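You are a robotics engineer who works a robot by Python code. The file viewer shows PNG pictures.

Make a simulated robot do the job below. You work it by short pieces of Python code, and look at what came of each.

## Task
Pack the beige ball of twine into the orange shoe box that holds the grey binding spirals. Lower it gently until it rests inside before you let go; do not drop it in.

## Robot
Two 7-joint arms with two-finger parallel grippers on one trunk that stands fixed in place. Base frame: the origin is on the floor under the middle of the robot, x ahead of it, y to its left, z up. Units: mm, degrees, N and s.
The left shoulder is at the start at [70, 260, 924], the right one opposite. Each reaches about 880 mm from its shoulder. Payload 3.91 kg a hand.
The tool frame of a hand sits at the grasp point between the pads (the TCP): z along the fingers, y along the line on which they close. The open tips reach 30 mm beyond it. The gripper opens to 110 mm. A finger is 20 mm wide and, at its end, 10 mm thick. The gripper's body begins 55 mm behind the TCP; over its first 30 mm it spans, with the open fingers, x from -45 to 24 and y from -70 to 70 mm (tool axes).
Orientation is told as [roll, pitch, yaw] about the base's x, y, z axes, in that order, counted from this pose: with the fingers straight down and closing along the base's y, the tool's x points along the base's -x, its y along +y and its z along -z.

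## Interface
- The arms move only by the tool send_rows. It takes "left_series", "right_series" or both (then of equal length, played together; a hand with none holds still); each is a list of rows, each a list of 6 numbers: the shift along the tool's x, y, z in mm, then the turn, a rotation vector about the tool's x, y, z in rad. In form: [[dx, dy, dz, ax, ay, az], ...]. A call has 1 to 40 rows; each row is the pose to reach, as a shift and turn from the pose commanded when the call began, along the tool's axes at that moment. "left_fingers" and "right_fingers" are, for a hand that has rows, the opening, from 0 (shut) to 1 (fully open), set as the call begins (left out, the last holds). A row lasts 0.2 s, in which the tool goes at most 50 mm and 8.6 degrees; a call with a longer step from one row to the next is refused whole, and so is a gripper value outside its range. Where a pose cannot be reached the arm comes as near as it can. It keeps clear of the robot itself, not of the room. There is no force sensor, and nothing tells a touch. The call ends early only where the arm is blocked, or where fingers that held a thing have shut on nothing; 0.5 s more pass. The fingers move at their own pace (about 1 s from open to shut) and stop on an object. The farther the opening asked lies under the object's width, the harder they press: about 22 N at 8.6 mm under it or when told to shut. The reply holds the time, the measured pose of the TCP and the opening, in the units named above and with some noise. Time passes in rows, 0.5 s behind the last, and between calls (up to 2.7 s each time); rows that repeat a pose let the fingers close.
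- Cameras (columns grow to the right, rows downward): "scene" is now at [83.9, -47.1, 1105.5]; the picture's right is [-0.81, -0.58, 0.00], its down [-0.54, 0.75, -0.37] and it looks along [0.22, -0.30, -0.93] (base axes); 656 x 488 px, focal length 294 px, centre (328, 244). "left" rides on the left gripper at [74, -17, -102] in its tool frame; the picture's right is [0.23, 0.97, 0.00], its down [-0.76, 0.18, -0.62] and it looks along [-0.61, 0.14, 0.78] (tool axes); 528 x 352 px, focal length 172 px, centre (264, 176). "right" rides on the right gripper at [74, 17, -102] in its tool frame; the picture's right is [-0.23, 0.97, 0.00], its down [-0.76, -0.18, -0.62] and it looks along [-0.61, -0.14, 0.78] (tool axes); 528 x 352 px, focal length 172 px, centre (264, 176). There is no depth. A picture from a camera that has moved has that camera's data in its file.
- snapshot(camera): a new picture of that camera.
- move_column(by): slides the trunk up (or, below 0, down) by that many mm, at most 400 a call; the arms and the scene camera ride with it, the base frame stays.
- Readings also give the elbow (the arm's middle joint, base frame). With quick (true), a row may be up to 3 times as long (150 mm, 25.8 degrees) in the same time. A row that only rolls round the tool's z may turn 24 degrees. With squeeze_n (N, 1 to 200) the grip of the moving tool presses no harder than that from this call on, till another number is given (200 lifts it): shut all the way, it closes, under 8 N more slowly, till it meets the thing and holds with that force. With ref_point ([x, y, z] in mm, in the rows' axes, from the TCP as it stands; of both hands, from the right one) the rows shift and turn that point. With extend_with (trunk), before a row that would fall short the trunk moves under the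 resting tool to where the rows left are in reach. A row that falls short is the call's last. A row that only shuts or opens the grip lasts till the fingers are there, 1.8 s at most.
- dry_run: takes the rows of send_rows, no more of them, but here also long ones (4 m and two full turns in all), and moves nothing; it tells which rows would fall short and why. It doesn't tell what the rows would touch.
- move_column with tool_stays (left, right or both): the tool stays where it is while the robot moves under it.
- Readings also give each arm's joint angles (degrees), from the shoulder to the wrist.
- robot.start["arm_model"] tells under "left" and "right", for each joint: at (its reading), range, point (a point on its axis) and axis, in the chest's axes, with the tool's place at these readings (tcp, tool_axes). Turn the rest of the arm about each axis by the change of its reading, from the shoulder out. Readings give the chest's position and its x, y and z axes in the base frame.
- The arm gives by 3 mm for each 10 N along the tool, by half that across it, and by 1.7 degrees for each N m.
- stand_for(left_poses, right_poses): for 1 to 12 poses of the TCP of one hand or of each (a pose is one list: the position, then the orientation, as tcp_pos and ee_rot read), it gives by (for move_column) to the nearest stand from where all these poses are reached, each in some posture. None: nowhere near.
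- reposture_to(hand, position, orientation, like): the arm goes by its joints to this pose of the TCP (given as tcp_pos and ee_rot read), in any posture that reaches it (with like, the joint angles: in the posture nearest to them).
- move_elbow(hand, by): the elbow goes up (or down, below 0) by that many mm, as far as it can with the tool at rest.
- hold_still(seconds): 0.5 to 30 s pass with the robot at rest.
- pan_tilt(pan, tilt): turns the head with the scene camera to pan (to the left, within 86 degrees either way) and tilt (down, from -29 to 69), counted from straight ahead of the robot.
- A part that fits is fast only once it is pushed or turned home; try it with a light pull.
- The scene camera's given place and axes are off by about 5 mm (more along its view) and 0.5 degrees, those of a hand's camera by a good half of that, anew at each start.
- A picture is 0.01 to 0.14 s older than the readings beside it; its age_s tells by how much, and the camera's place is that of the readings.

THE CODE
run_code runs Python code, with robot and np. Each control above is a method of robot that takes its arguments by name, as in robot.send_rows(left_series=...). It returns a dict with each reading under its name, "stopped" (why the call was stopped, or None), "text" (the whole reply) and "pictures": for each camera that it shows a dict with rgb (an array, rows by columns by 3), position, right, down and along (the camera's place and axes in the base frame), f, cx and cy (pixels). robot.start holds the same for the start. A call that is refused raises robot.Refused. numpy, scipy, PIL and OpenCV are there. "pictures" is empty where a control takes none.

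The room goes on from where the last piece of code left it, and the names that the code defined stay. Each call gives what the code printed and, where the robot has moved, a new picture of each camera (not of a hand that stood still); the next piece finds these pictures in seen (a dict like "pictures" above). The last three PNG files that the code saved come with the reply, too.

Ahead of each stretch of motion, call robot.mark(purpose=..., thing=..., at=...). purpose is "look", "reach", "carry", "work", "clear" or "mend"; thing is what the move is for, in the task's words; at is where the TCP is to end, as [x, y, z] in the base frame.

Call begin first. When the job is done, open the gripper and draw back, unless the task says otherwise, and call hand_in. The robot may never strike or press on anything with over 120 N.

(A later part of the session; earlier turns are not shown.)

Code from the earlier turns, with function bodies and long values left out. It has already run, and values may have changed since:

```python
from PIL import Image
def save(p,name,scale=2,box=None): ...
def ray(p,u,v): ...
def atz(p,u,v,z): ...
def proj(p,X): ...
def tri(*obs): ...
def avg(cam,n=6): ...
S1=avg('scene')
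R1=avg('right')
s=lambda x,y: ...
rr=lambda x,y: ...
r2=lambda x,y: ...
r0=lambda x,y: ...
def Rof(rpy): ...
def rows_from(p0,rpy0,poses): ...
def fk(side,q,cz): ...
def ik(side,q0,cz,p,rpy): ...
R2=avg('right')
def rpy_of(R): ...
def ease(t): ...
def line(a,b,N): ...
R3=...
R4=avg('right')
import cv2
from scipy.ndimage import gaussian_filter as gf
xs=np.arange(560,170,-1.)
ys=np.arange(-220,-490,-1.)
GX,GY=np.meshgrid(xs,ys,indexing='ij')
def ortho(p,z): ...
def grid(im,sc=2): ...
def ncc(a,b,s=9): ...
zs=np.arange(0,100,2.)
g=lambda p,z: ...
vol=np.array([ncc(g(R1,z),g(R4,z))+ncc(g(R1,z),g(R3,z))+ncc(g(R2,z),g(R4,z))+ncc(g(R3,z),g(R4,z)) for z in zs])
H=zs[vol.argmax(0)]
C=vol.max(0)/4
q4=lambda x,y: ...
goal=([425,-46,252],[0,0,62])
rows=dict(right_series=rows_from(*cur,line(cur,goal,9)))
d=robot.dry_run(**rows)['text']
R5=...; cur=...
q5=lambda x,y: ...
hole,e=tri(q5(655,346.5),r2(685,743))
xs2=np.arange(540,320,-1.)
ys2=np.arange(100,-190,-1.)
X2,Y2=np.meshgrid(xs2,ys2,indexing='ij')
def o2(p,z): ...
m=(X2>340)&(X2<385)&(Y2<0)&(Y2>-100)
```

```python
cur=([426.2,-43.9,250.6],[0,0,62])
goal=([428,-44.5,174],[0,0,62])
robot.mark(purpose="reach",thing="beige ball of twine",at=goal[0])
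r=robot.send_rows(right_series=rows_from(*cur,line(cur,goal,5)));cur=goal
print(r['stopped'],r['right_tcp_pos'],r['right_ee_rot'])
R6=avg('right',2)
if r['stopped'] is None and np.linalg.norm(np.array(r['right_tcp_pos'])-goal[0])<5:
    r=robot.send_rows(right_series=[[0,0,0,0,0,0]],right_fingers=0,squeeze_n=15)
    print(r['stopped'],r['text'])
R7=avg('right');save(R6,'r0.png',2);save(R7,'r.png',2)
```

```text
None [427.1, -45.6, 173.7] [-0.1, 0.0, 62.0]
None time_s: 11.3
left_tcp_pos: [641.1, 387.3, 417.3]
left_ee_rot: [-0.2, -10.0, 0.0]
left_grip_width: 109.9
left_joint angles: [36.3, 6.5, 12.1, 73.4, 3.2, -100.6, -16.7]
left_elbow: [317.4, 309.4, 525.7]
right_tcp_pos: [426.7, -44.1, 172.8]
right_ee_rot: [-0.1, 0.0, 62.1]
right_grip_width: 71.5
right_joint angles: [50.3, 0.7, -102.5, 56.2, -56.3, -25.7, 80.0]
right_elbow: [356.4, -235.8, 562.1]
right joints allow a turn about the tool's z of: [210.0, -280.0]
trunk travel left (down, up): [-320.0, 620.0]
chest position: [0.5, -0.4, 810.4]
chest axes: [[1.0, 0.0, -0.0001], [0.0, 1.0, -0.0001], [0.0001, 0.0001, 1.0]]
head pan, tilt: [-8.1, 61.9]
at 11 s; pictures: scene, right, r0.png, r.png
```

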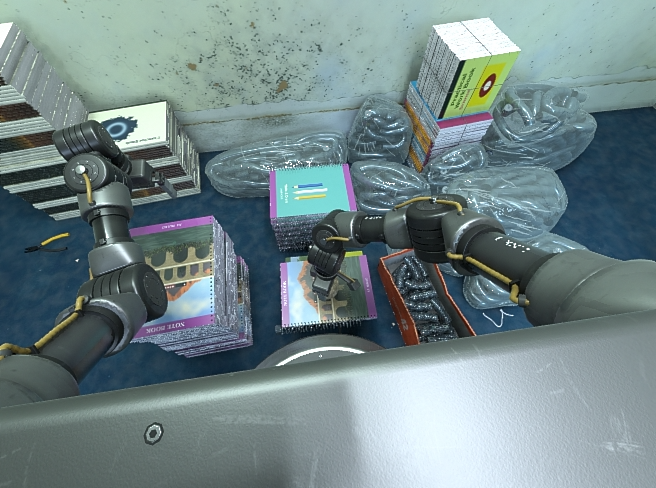

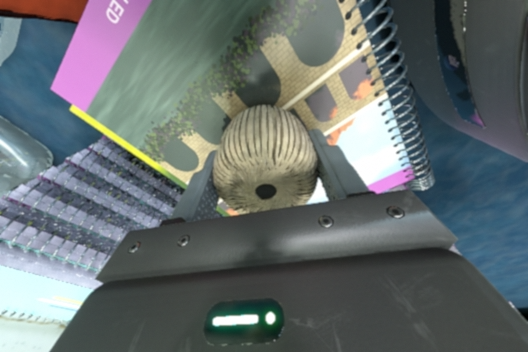

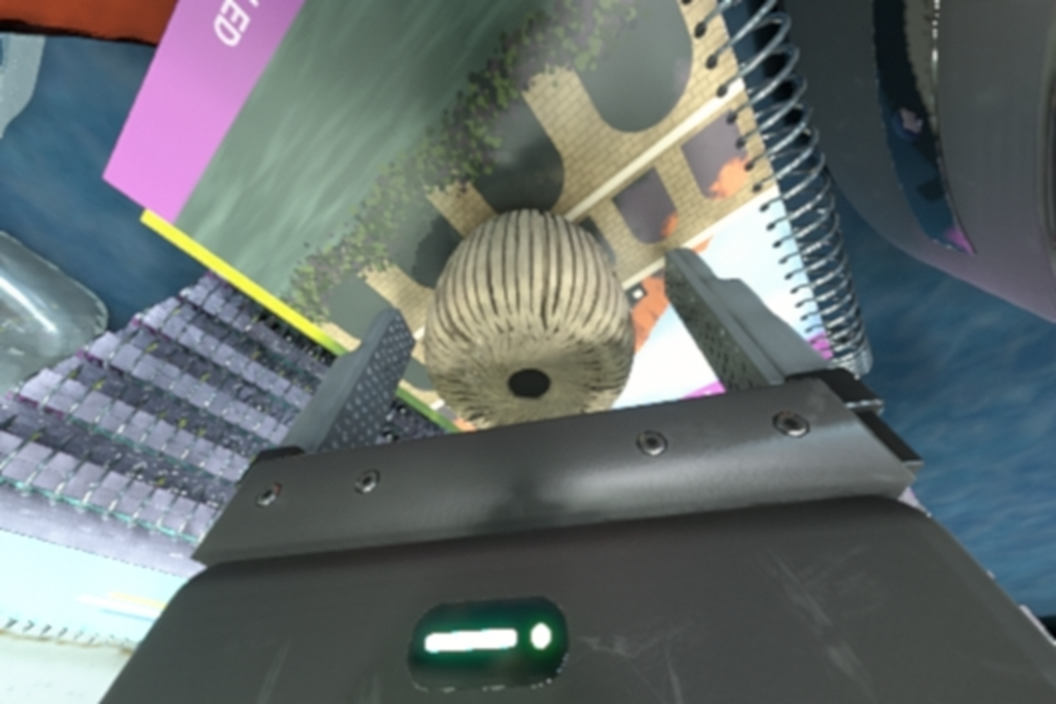

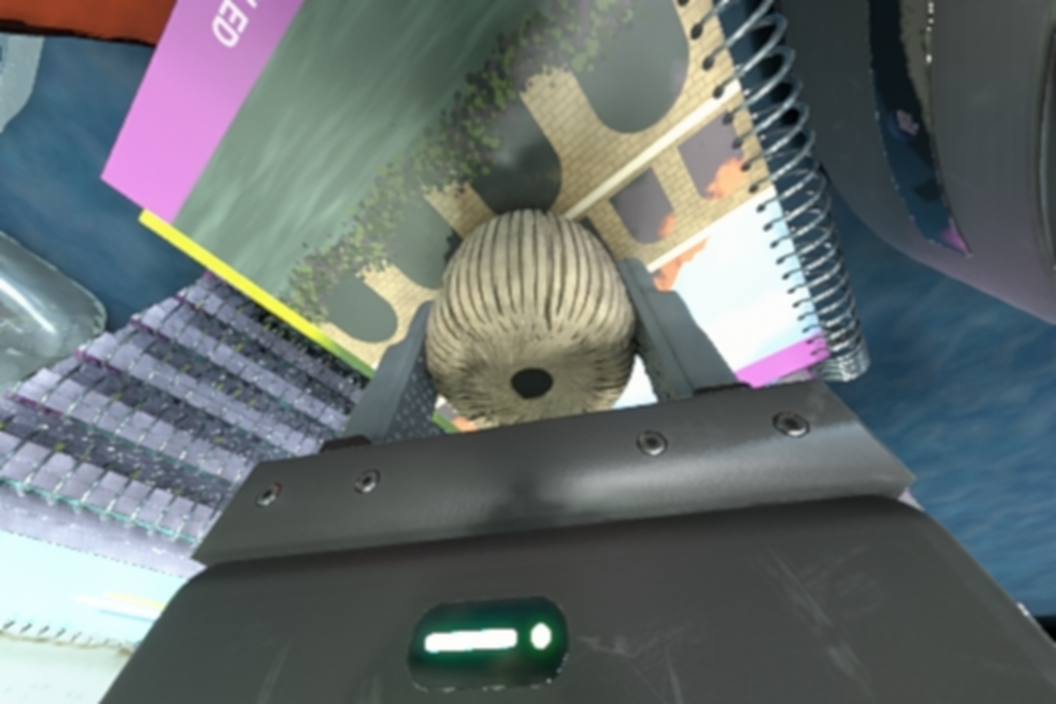

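```python
def bez(P,t):
    P=[np.array(p,float) for p in P]
    while len(P)>1: P=[a+(b-a)*t for a,b in zip(P[:-1],P[1:])]
    return P[0]
cur=([427,-45,173.5],[0,0,62]);goal=([368,-350,170],[0,0,62])
CP=[cur[0],[427,-45,255],[398,-198,245],[368,-350,250],goal[0]]
N=16
path=[(bez(CP,ease(i/N)),goal[1]) for i in range(1,N+1)]
print(np.linalg.norm(np.diff([cur[0]]+[p for p,_ in path],axis=0),axis=1))
rows=dict(right_series=rows_from(*cur,path))
d=robot.dry_run(**rows)['text'];print(d)
if 'every row' in d:
    robot.mark(purpose="carry",thing="beige ball of twine",at=[368,-350,105])
    r=robot.send_rows(**rows);print(r['stopped'],r['text']);cur=goal
    R8=avg('right');S8=avg('scene');save(R8,'r.png',2.5);save(S8,'s.png',6,(340,210,520,360))
```

```text
[ 3.59  9.56 13.96 18.57 24.97 32.49 39.12 42.98 43.02 39.23 32.65 25.14
 18.65 13.9   9.44  3.53]
every row is in reach
None time_s: 14.9
left_tcp_pos: [641.1, 387.2, 417.3]
left_ee_rot: [-0.2, -10.0, 0.0]
left_grip_width: 109.9
left_joint angles: [36.3, 6.5, 12.1, 73.4, 3.2, -100.6, -16.7]
left_elbow: [318.1, 307.9, 527.3]
right_tcp_pos: [368.2, -353.4, 169.8]
right_ee_rot: [-0.2, 0.0, 62.1]
right_grip_width: 71.7
right_joint angles: [47.6, 43.3, -105.3, 83.3, -40.4, -24.5, 61.0]
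right_elbow: [282.4, -501.0, 602.1]
right joints allow a turn about the tool's z of: [310.0, -250.0]
trunk travel left (down, up): [-320.0, 620.0]
chest position: [0.1, -0.6, 810.8]
chest axes: [[1.0, 0.0, -0.0003], [0.0, 1.0, 0.0001], [0.0003, -0.0001, 1.0]]
head pan, tilt: [-8.1, 61.9]
at 15 s; pictures: scene, right, r.png, s.png
```

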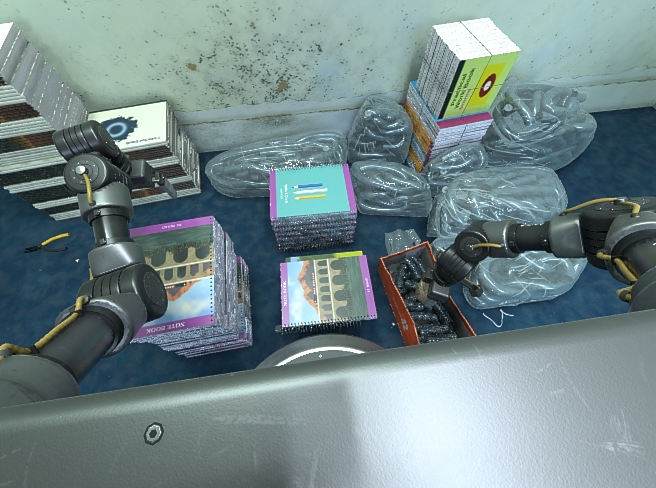

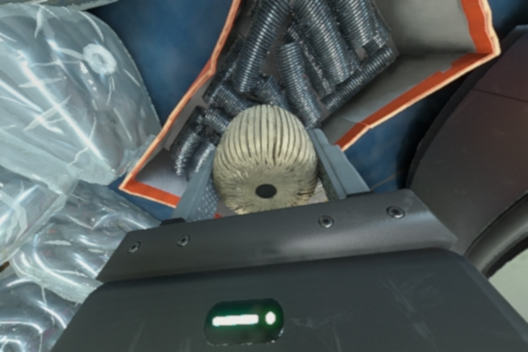

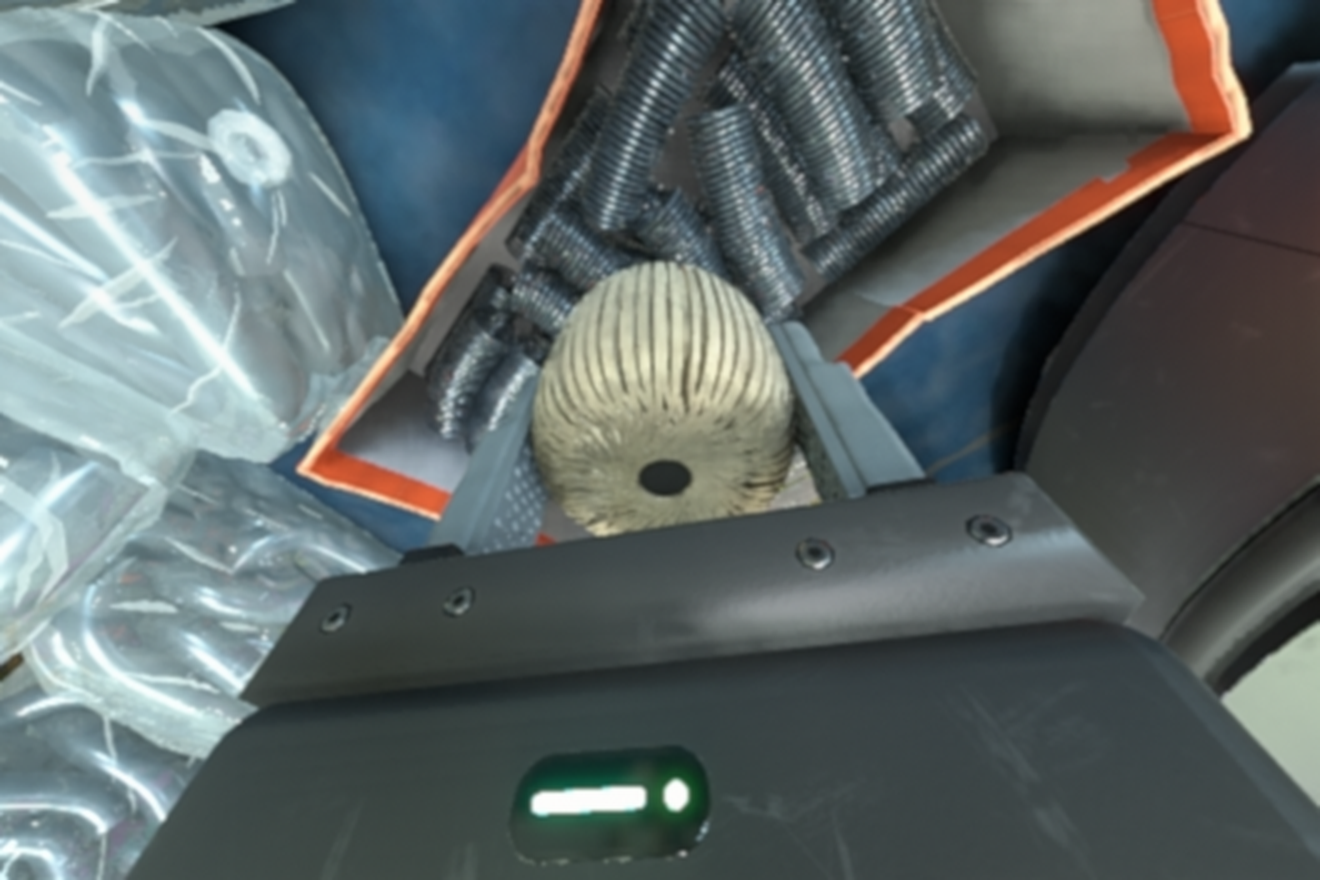

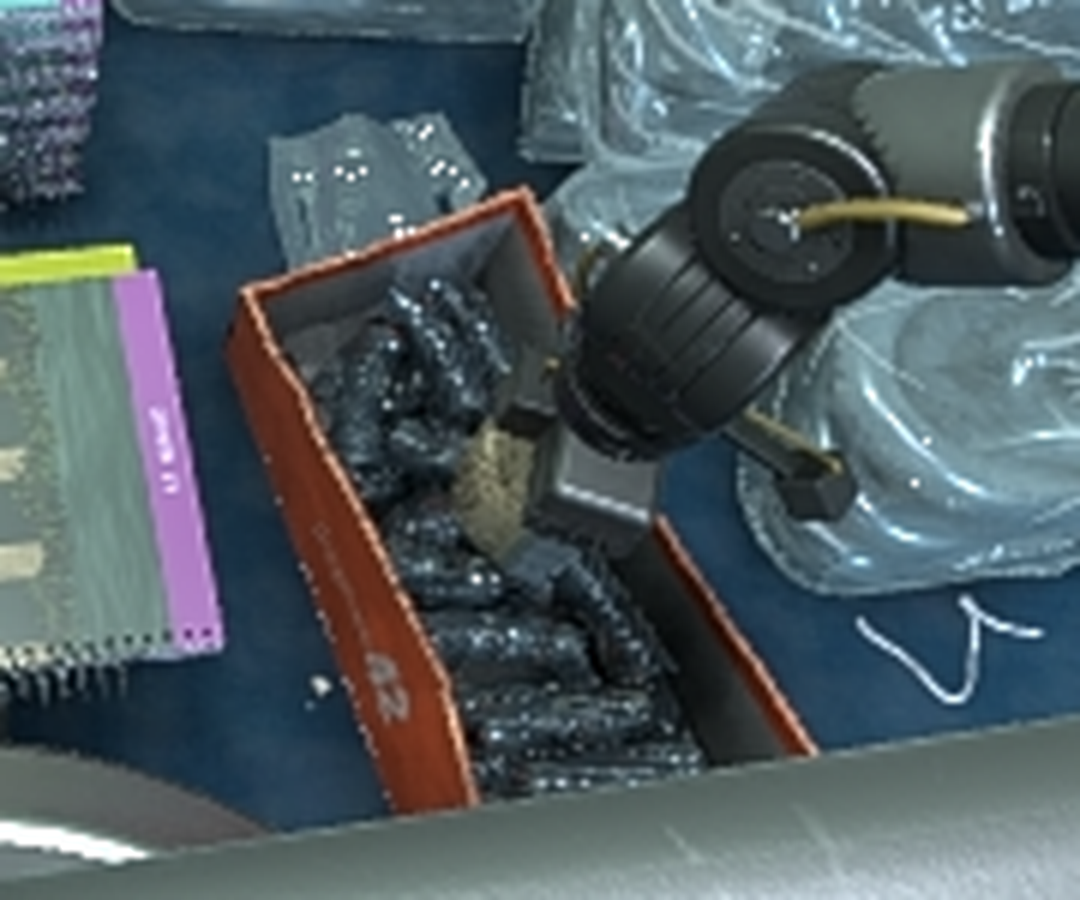

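```python
q8=lambda x,y:(R8,x/2.5,y/2.5)
print('kinks',tri(q8(529,178),q4(256,652),rr(420,708)),tri(q8(922,315),q4(822,375),rr(714,460)))
print('near left corner',tri(q8(1245,133),rr(688,135)))
print('end of spiral A',tri(q8(720,115),q4(445,350)),' end of B',tri(q8(665,205),q4(497,540)),' side',tri(q8(610,222),q4(475,615)))
vol=np.array([ncc(g(R8,z),g(R4,z))+ncc(g(R8,z),g(R3,z))+ncc(g(R8,z),g(R1,z)) for z in zs])
H=zs[vol.argmax(0)];C=vol.max(0)/3
print('     ',list(range(-320,-420,-15)))
for x in range(440,250,-12):
    print(x,' '.join('%3d(%.1f)'%(H[560-x,-220-y],C[560-x,-220-y]) for y in range(-320,-420,-15)))
ims=[grid(ortho(p,58)*1.3) for p in (R1,R4,R8)]
for im in ims: cv2.circle(im,(int((-220+352)*2),int((560-366)*2)),73,(0,255,0),1)
Image.fromarray(np.hstack(ims)).save('o.png')
```

```text
kinks (array([ 364.29, -421.44,  109.88]), [0.9, 0.5, 1.0]) (array([ 285.69, -290.47,  110.85]), [0.2, 0.7, 0.6])
near left corner (array([ 188.83, -284.21,  110.5 ]), [0.6, 0.6])
end of spiral A (array([ 302.78, -388.41,   51.66]), [1.7, 1.7])  end of B (array([ 342.5 , -378.32,   57.87]), [0.4, 0.4])  side (array([ 366.91, -389.09,   50.41]), [0.3, 0.3])
      [-320, -335, -350, -365, -380, -395, -410]
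440  32(0.3)  22(0.2)  26(0.4)  34(0.4)  58(0.6)  42(0.4)  76(0.5)
428  34(0.4)  40(0.2)  40(0.3)  44(0.5)  60(0.7)  44(0.5)  76(0.4)
416  38(0.2)  48(0.1)  58(0.2)  62(0.5)  64(0.8)  58(0.7)  74(0.4)
404  98(0.1)  20(0.0)  16(0.2)  76(0.4)  62(0.7)  58(0.8)  68(0.4)
392  98(0.2)  58(-0.0)  42(0.2)  38(0.4)  56(0.7)  58(0.8)  68(0.5)
380  68(0.2)  74(0.1)  70(0.1)  62(0.5)  54(0.8)  54(0.7)  70(0.5)
368  60(0.2)  34(0.1)  98(-0.0)  60(0.4)  54(0.8)  54(0.8)  60(0.4)
356  66(0.4)  50(0.5)  44(0.3)  58(0.5)  56(0.8)  52(0.8)  58(0.5)
344  64(0.6)  54(0.8)  50(0.8)  54(0.7)  56(0.7)  52(0.8)  50(0.6)
332  60(0.8)  54(0.9)  52(0.8)  54(0.8)  56(0.7)  54(0.7)  50(0.8)
320  58(0.8)  54(0.8)  52(0.9)  54(0.9)  54(0.8)  54(0.7)  52(0.7)
308  50(0.6)  46(0.6)  48(0.8)  52(0.8)  54(0.8)  58(0.6)  56(0.7)
296  26(0.5)  26(0.5)  38(0.5)  50(0.6)  52(0.6)  60(0.3)  62(0.5)
284  88(0.2)  28(0.2)  56(0.3)  54(0.6)  50(0.6)  40(0.3)  98(0.3)
272  82(0.4)  52(0.7)  50(0.8)  52(0.8)  54(0.6)  46(0.5)  14(0.1)
260  80(0.4)  50(0.7)  48(0.9)  50(0.7)  52(0.2)  52(0.3)  30(0.2)
at 15 s; pictures: o.png
```

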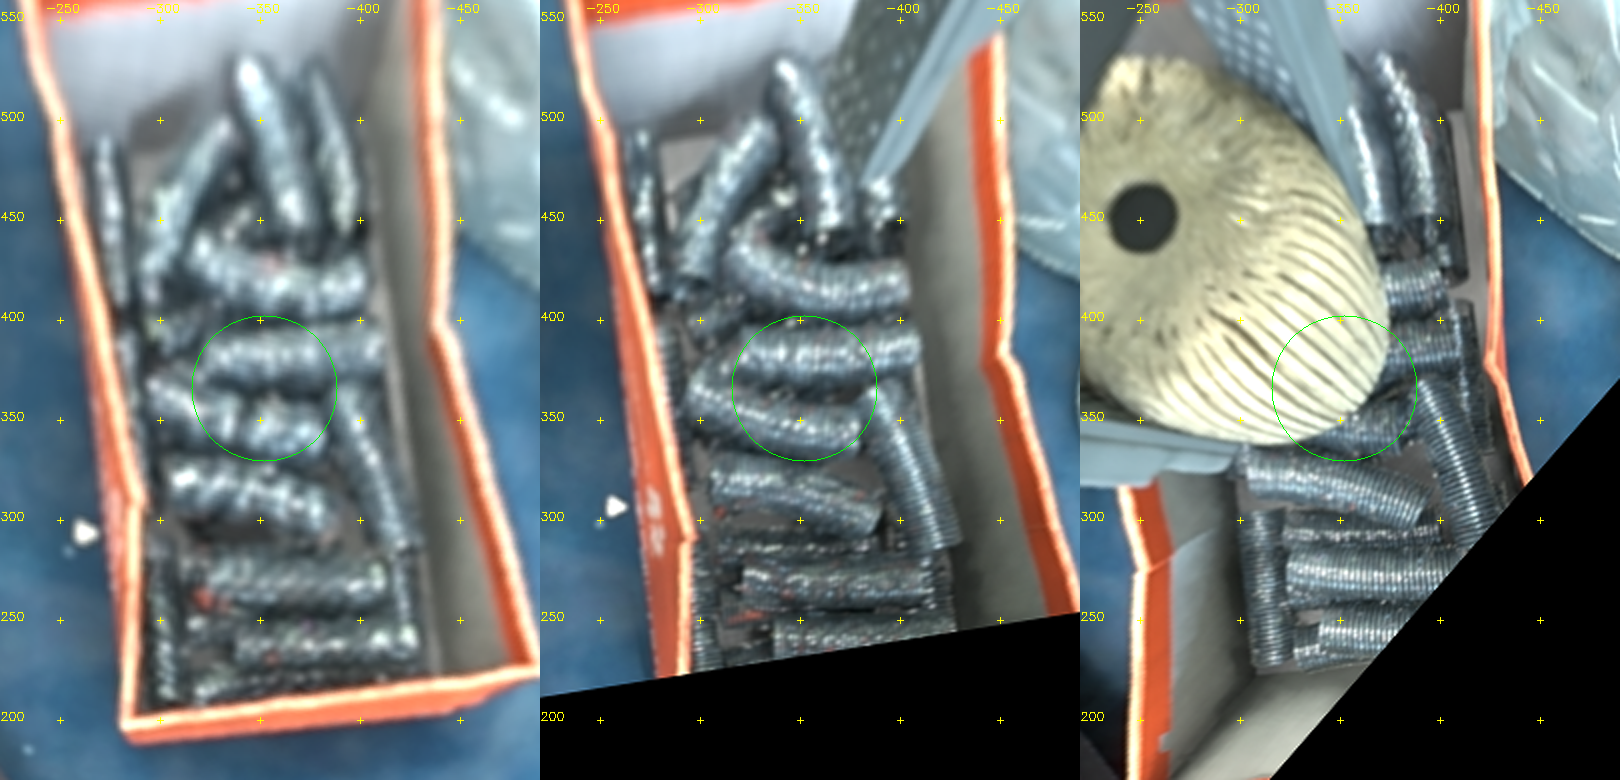

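```python
from scipy import ndimage as ndi
def holepx(p):
    a=np.asarray(p['rgb'],float).mean(-1)[172:208,245:287]
    lo=np.percentile(a,8);hi=np.percentile(a,70)
    m=ndi.binary_opening(a<(lo*0.6+hi*0.4),iterations=2);lab,n=ndi.label(m)
    k=np.argmax(ndi.sum(m,lab,range(1,n+1)))+1
    w=np.clip((hi*0.8+lo*0.2-a)/(hi-lo),0,0.7)*ndi.binary_dilation(lab==k,iterations=2)
    c=ndi.center_of_mass(w);return np.array([c[1]+245,c[0]+172])
print('at grasp',holepx(R7),'hanging',holepx(R8))
cur=([368.2,-353.4,169.8],[0,0,62]);goal=([365,-353,103],[0,0,62])
fr=[0.1,0.3,0.52,0.7,0.83,0.91,0.96,1.0]
path=[(np.array(cur[0])+(np.array(goal[0])-cur[0])*f,goal[1]) for f in fr]
robot.mark(purpose="carry",thing="beige ball of twine",at=[365,-353,101])
r=robot.send_rows(right_series=rows_from(*cur,path));cur=goal
print(r['stopped'],r['right_tcp_pos'],r['right_ee_rot'],r['right_grip_width'],r['right_joint angles'])
R9=avg('right');print(holepx(R9),R9['position']);save(R9,'r.png',2.5)
```

```text
at grasp [265.48 191.05] hanging [265.55 190.72]
None [365.3, -349.2, 108.2] [0.0, -0.2, 62.1] 71.8 [42.3, 36.3, -107.1, 67.8, -32.7, -18.4, 55.6]
[263.72 194.34] [ 315.6 -407.7  210.5]
at 17 s; pictures: scene, right, r.png
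```

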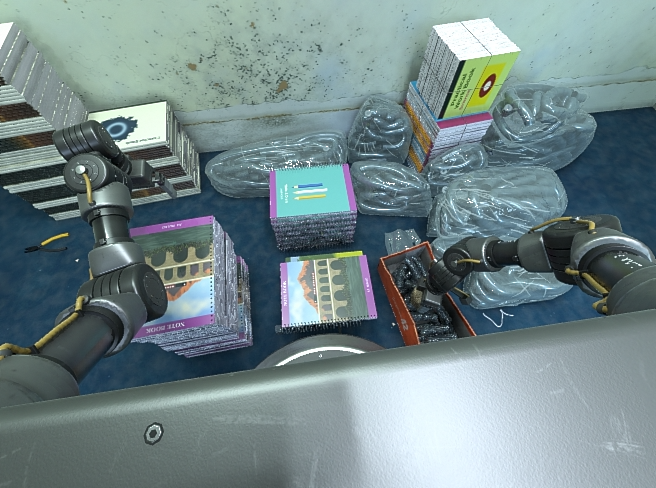

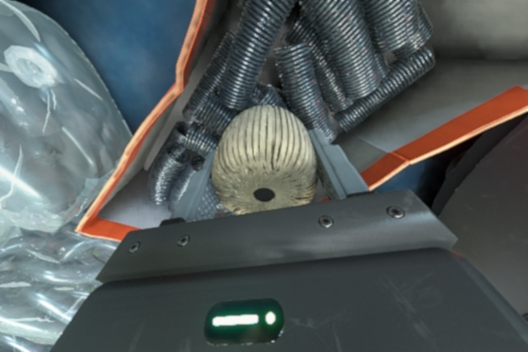

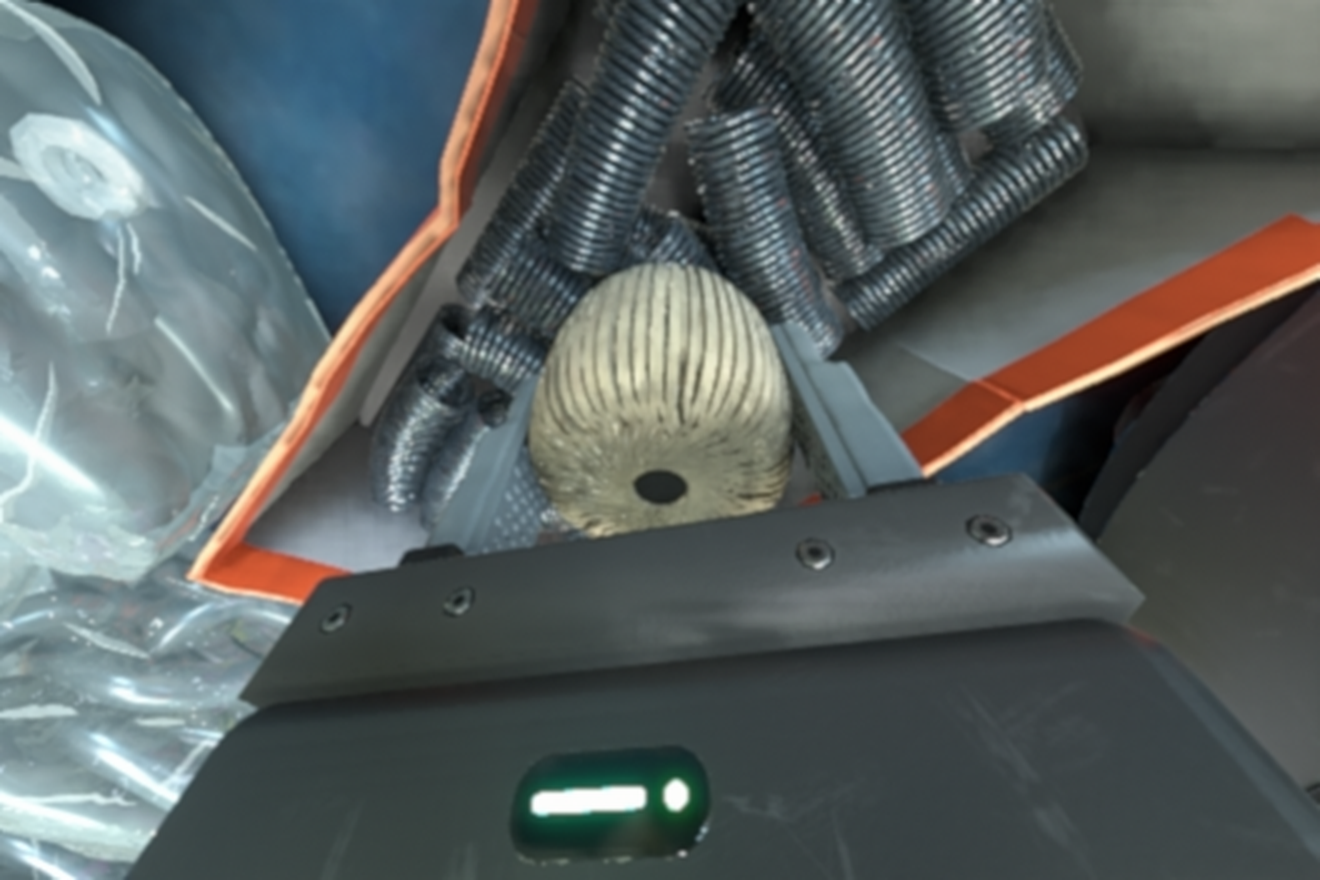

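```python
robot.mark(purpose="clear",thing="beige ball of twine",at=[365,-351,260])
r=robot.send_rows(right_series=[[0,0,-3,0,0,0]],right_fingers=0.9)
print(r['stopped'],r['right_tcp_pos'],r['right_ee_rot'],r['right_grip_width'])
R10=avg('right');save(R10,'r.png',2.5)
```

```text
None [364.9, -350.6, 108.4] [0.0, -0.2, 62.1] 98.8
at 18 s; pictures: scene, right, r.png
```

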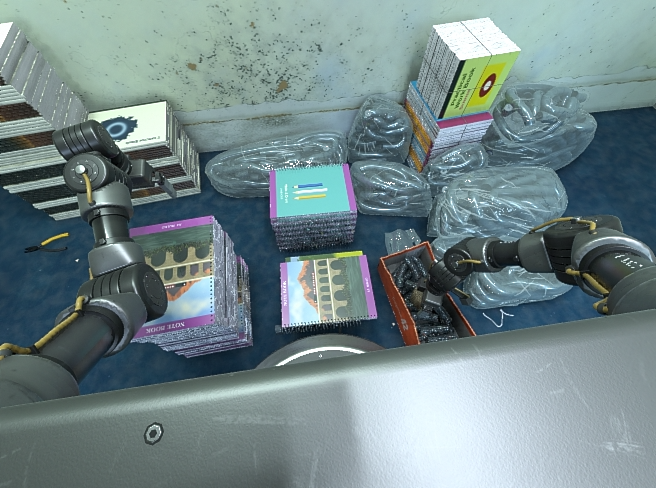

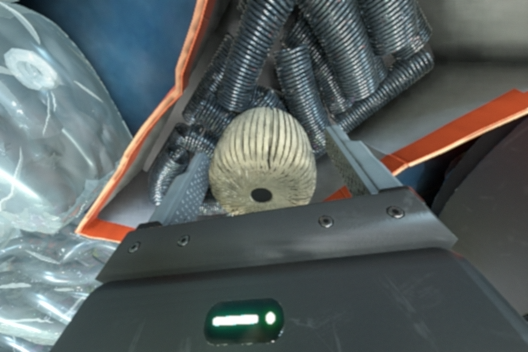

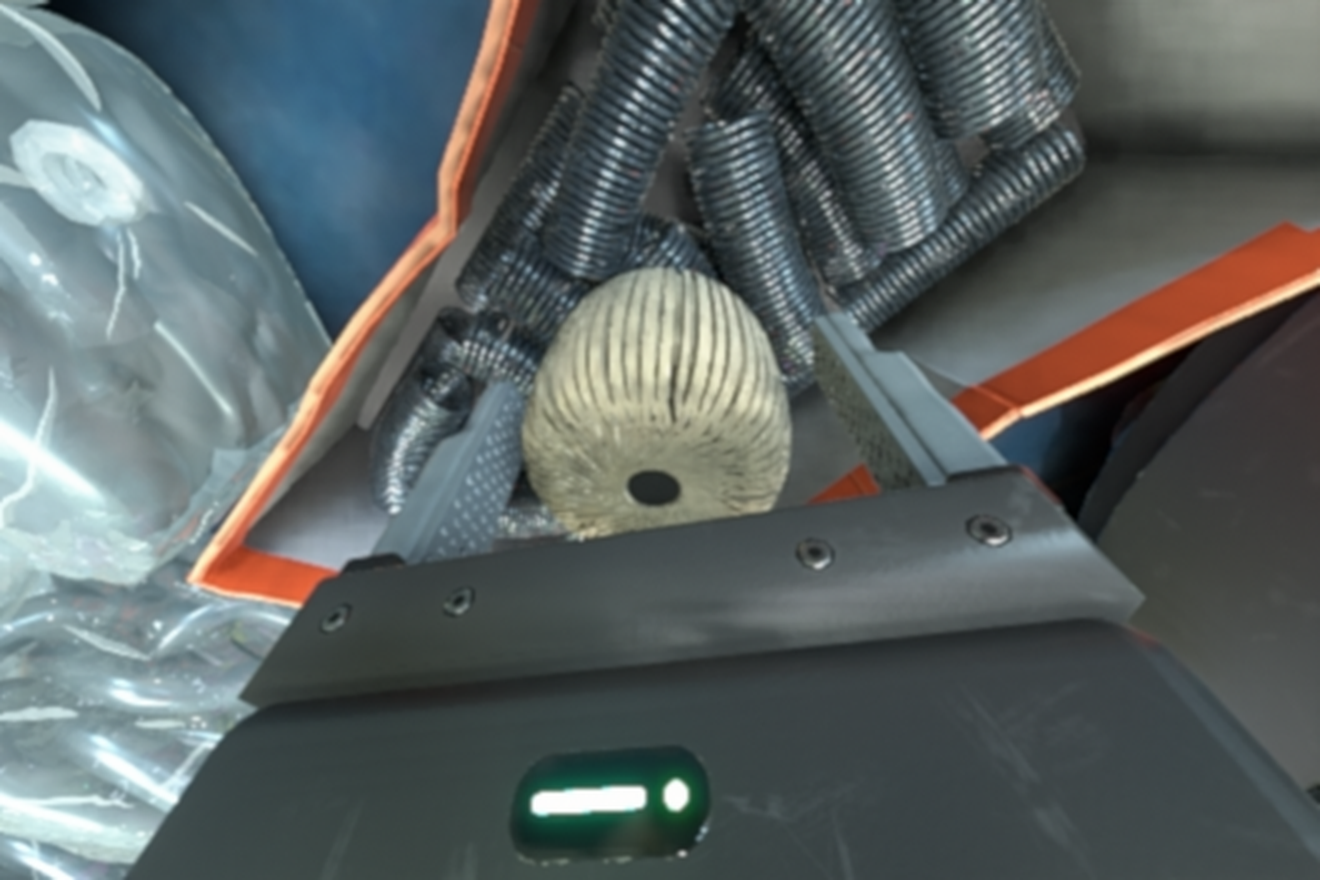

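```python
cur=([365,-351,108],[0,0,62]);goal=([365,-351,290],[0,0,62])
rows=dict(right_series=rows_from(*cur,line(cur,goal,8)))
d=robot.dry_run(**rows)['text'];print(d)
if 'every row' in d:
    robot.mark(purpose="clear",thing="beige ball of twine",at=goal[0])
    r=robot.send_rows(**rows);print(r['stopped'],r['text'])
    R11=avg('right');S11=avg('scene');save(R11,'r.png',2.5);save(S11,'s.png',6,(340,210,520,360))
```

```text
every row is in reach
None time_s: 19.7
left_tcp_pos: [641.1, 387.3, 417.4]
left_ee_rot: [-0.2, -10.0, 0.0]
left_grip_width: 109.9
left_joint angles: [36.4, 6.5, 12.0, 73.5, 3.2, -100.7, -16.7]
left_elbow: [315.1, 308.7, 526.5]
right_tcp_pos: [363.5, -351.3, 288.6]
right_ee_rot: [-0.1, -0.2, 62.1]
right_grip_width: 98.8
right_joint angles: [58.0, 52.7, -101.9, 106.8, -57.4, -28.5, 75.6]
right_elbow: [282.2, -542.0, 672.3]
right joints allow a turn about the tool's z of: [100.0, -260.0]
trunk travel left (down, up): [-320.0, 620.0]
chest position: [-0.5, -0.8, 809.8]
chest axes: [[1.0, 0.0, -0.0001], [0.0, 1.0, -0.0001], [0.0001, 0.0001, 1.0]]
head pan, tilt: [-8.1, 61.9]
at 20 s; pictures: scene, right, r.png, s.png
```

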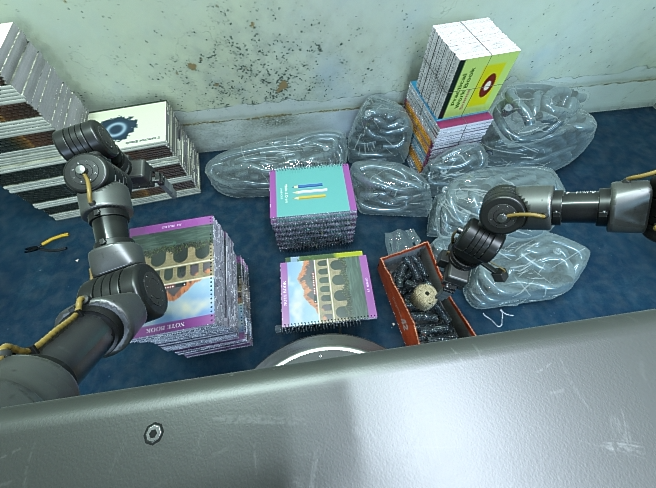

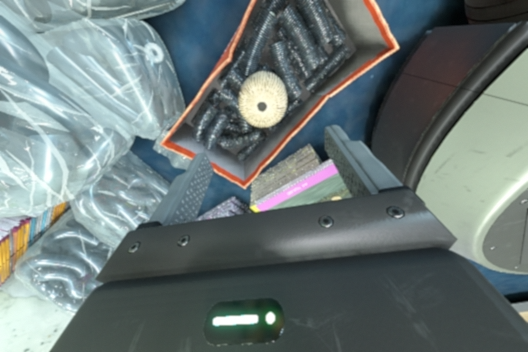

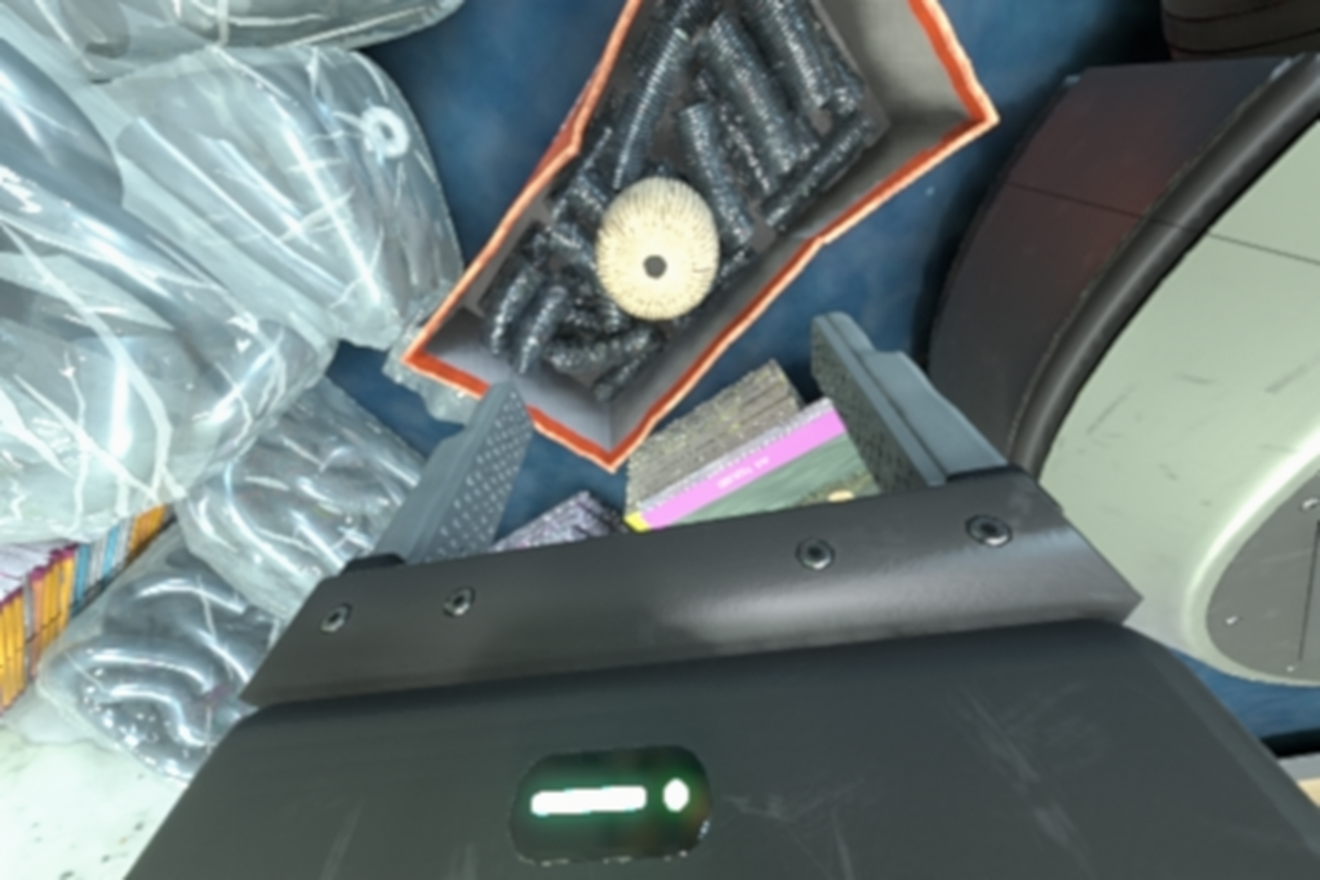

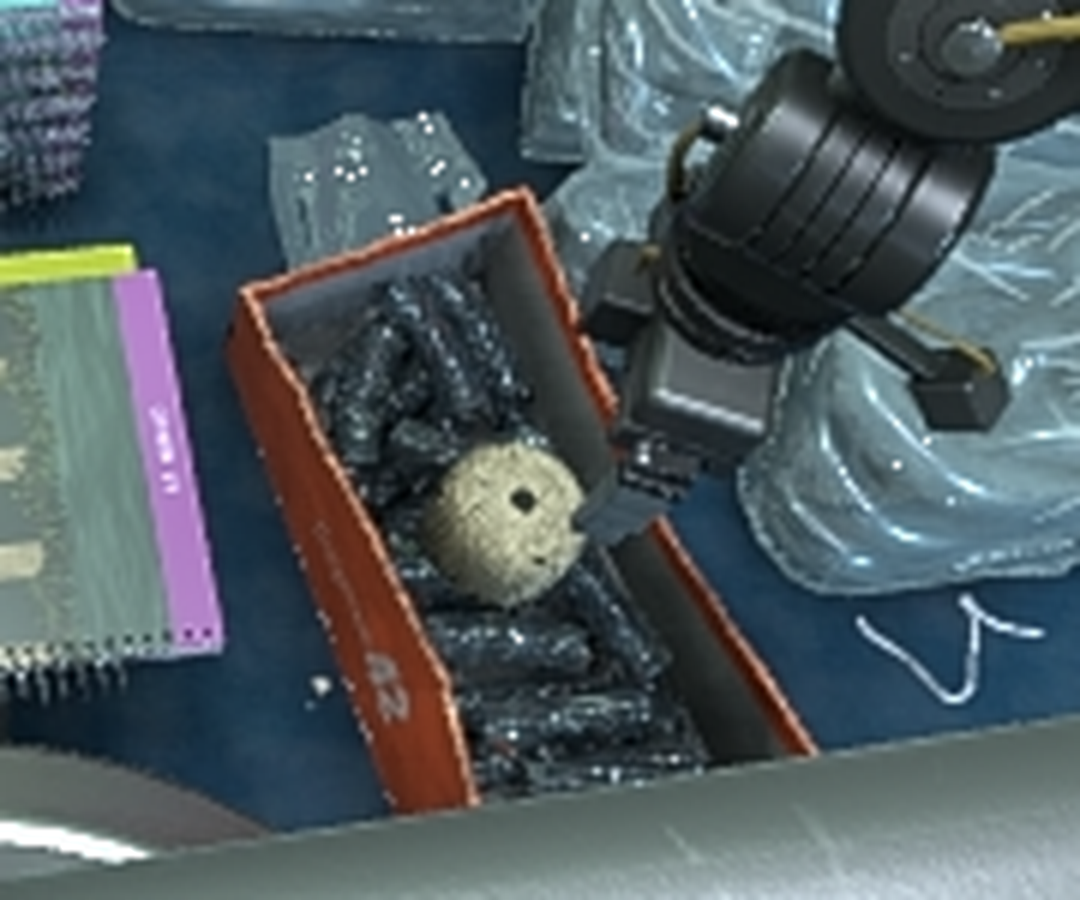

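Request:
hand_in()

```text
Handed in.
```

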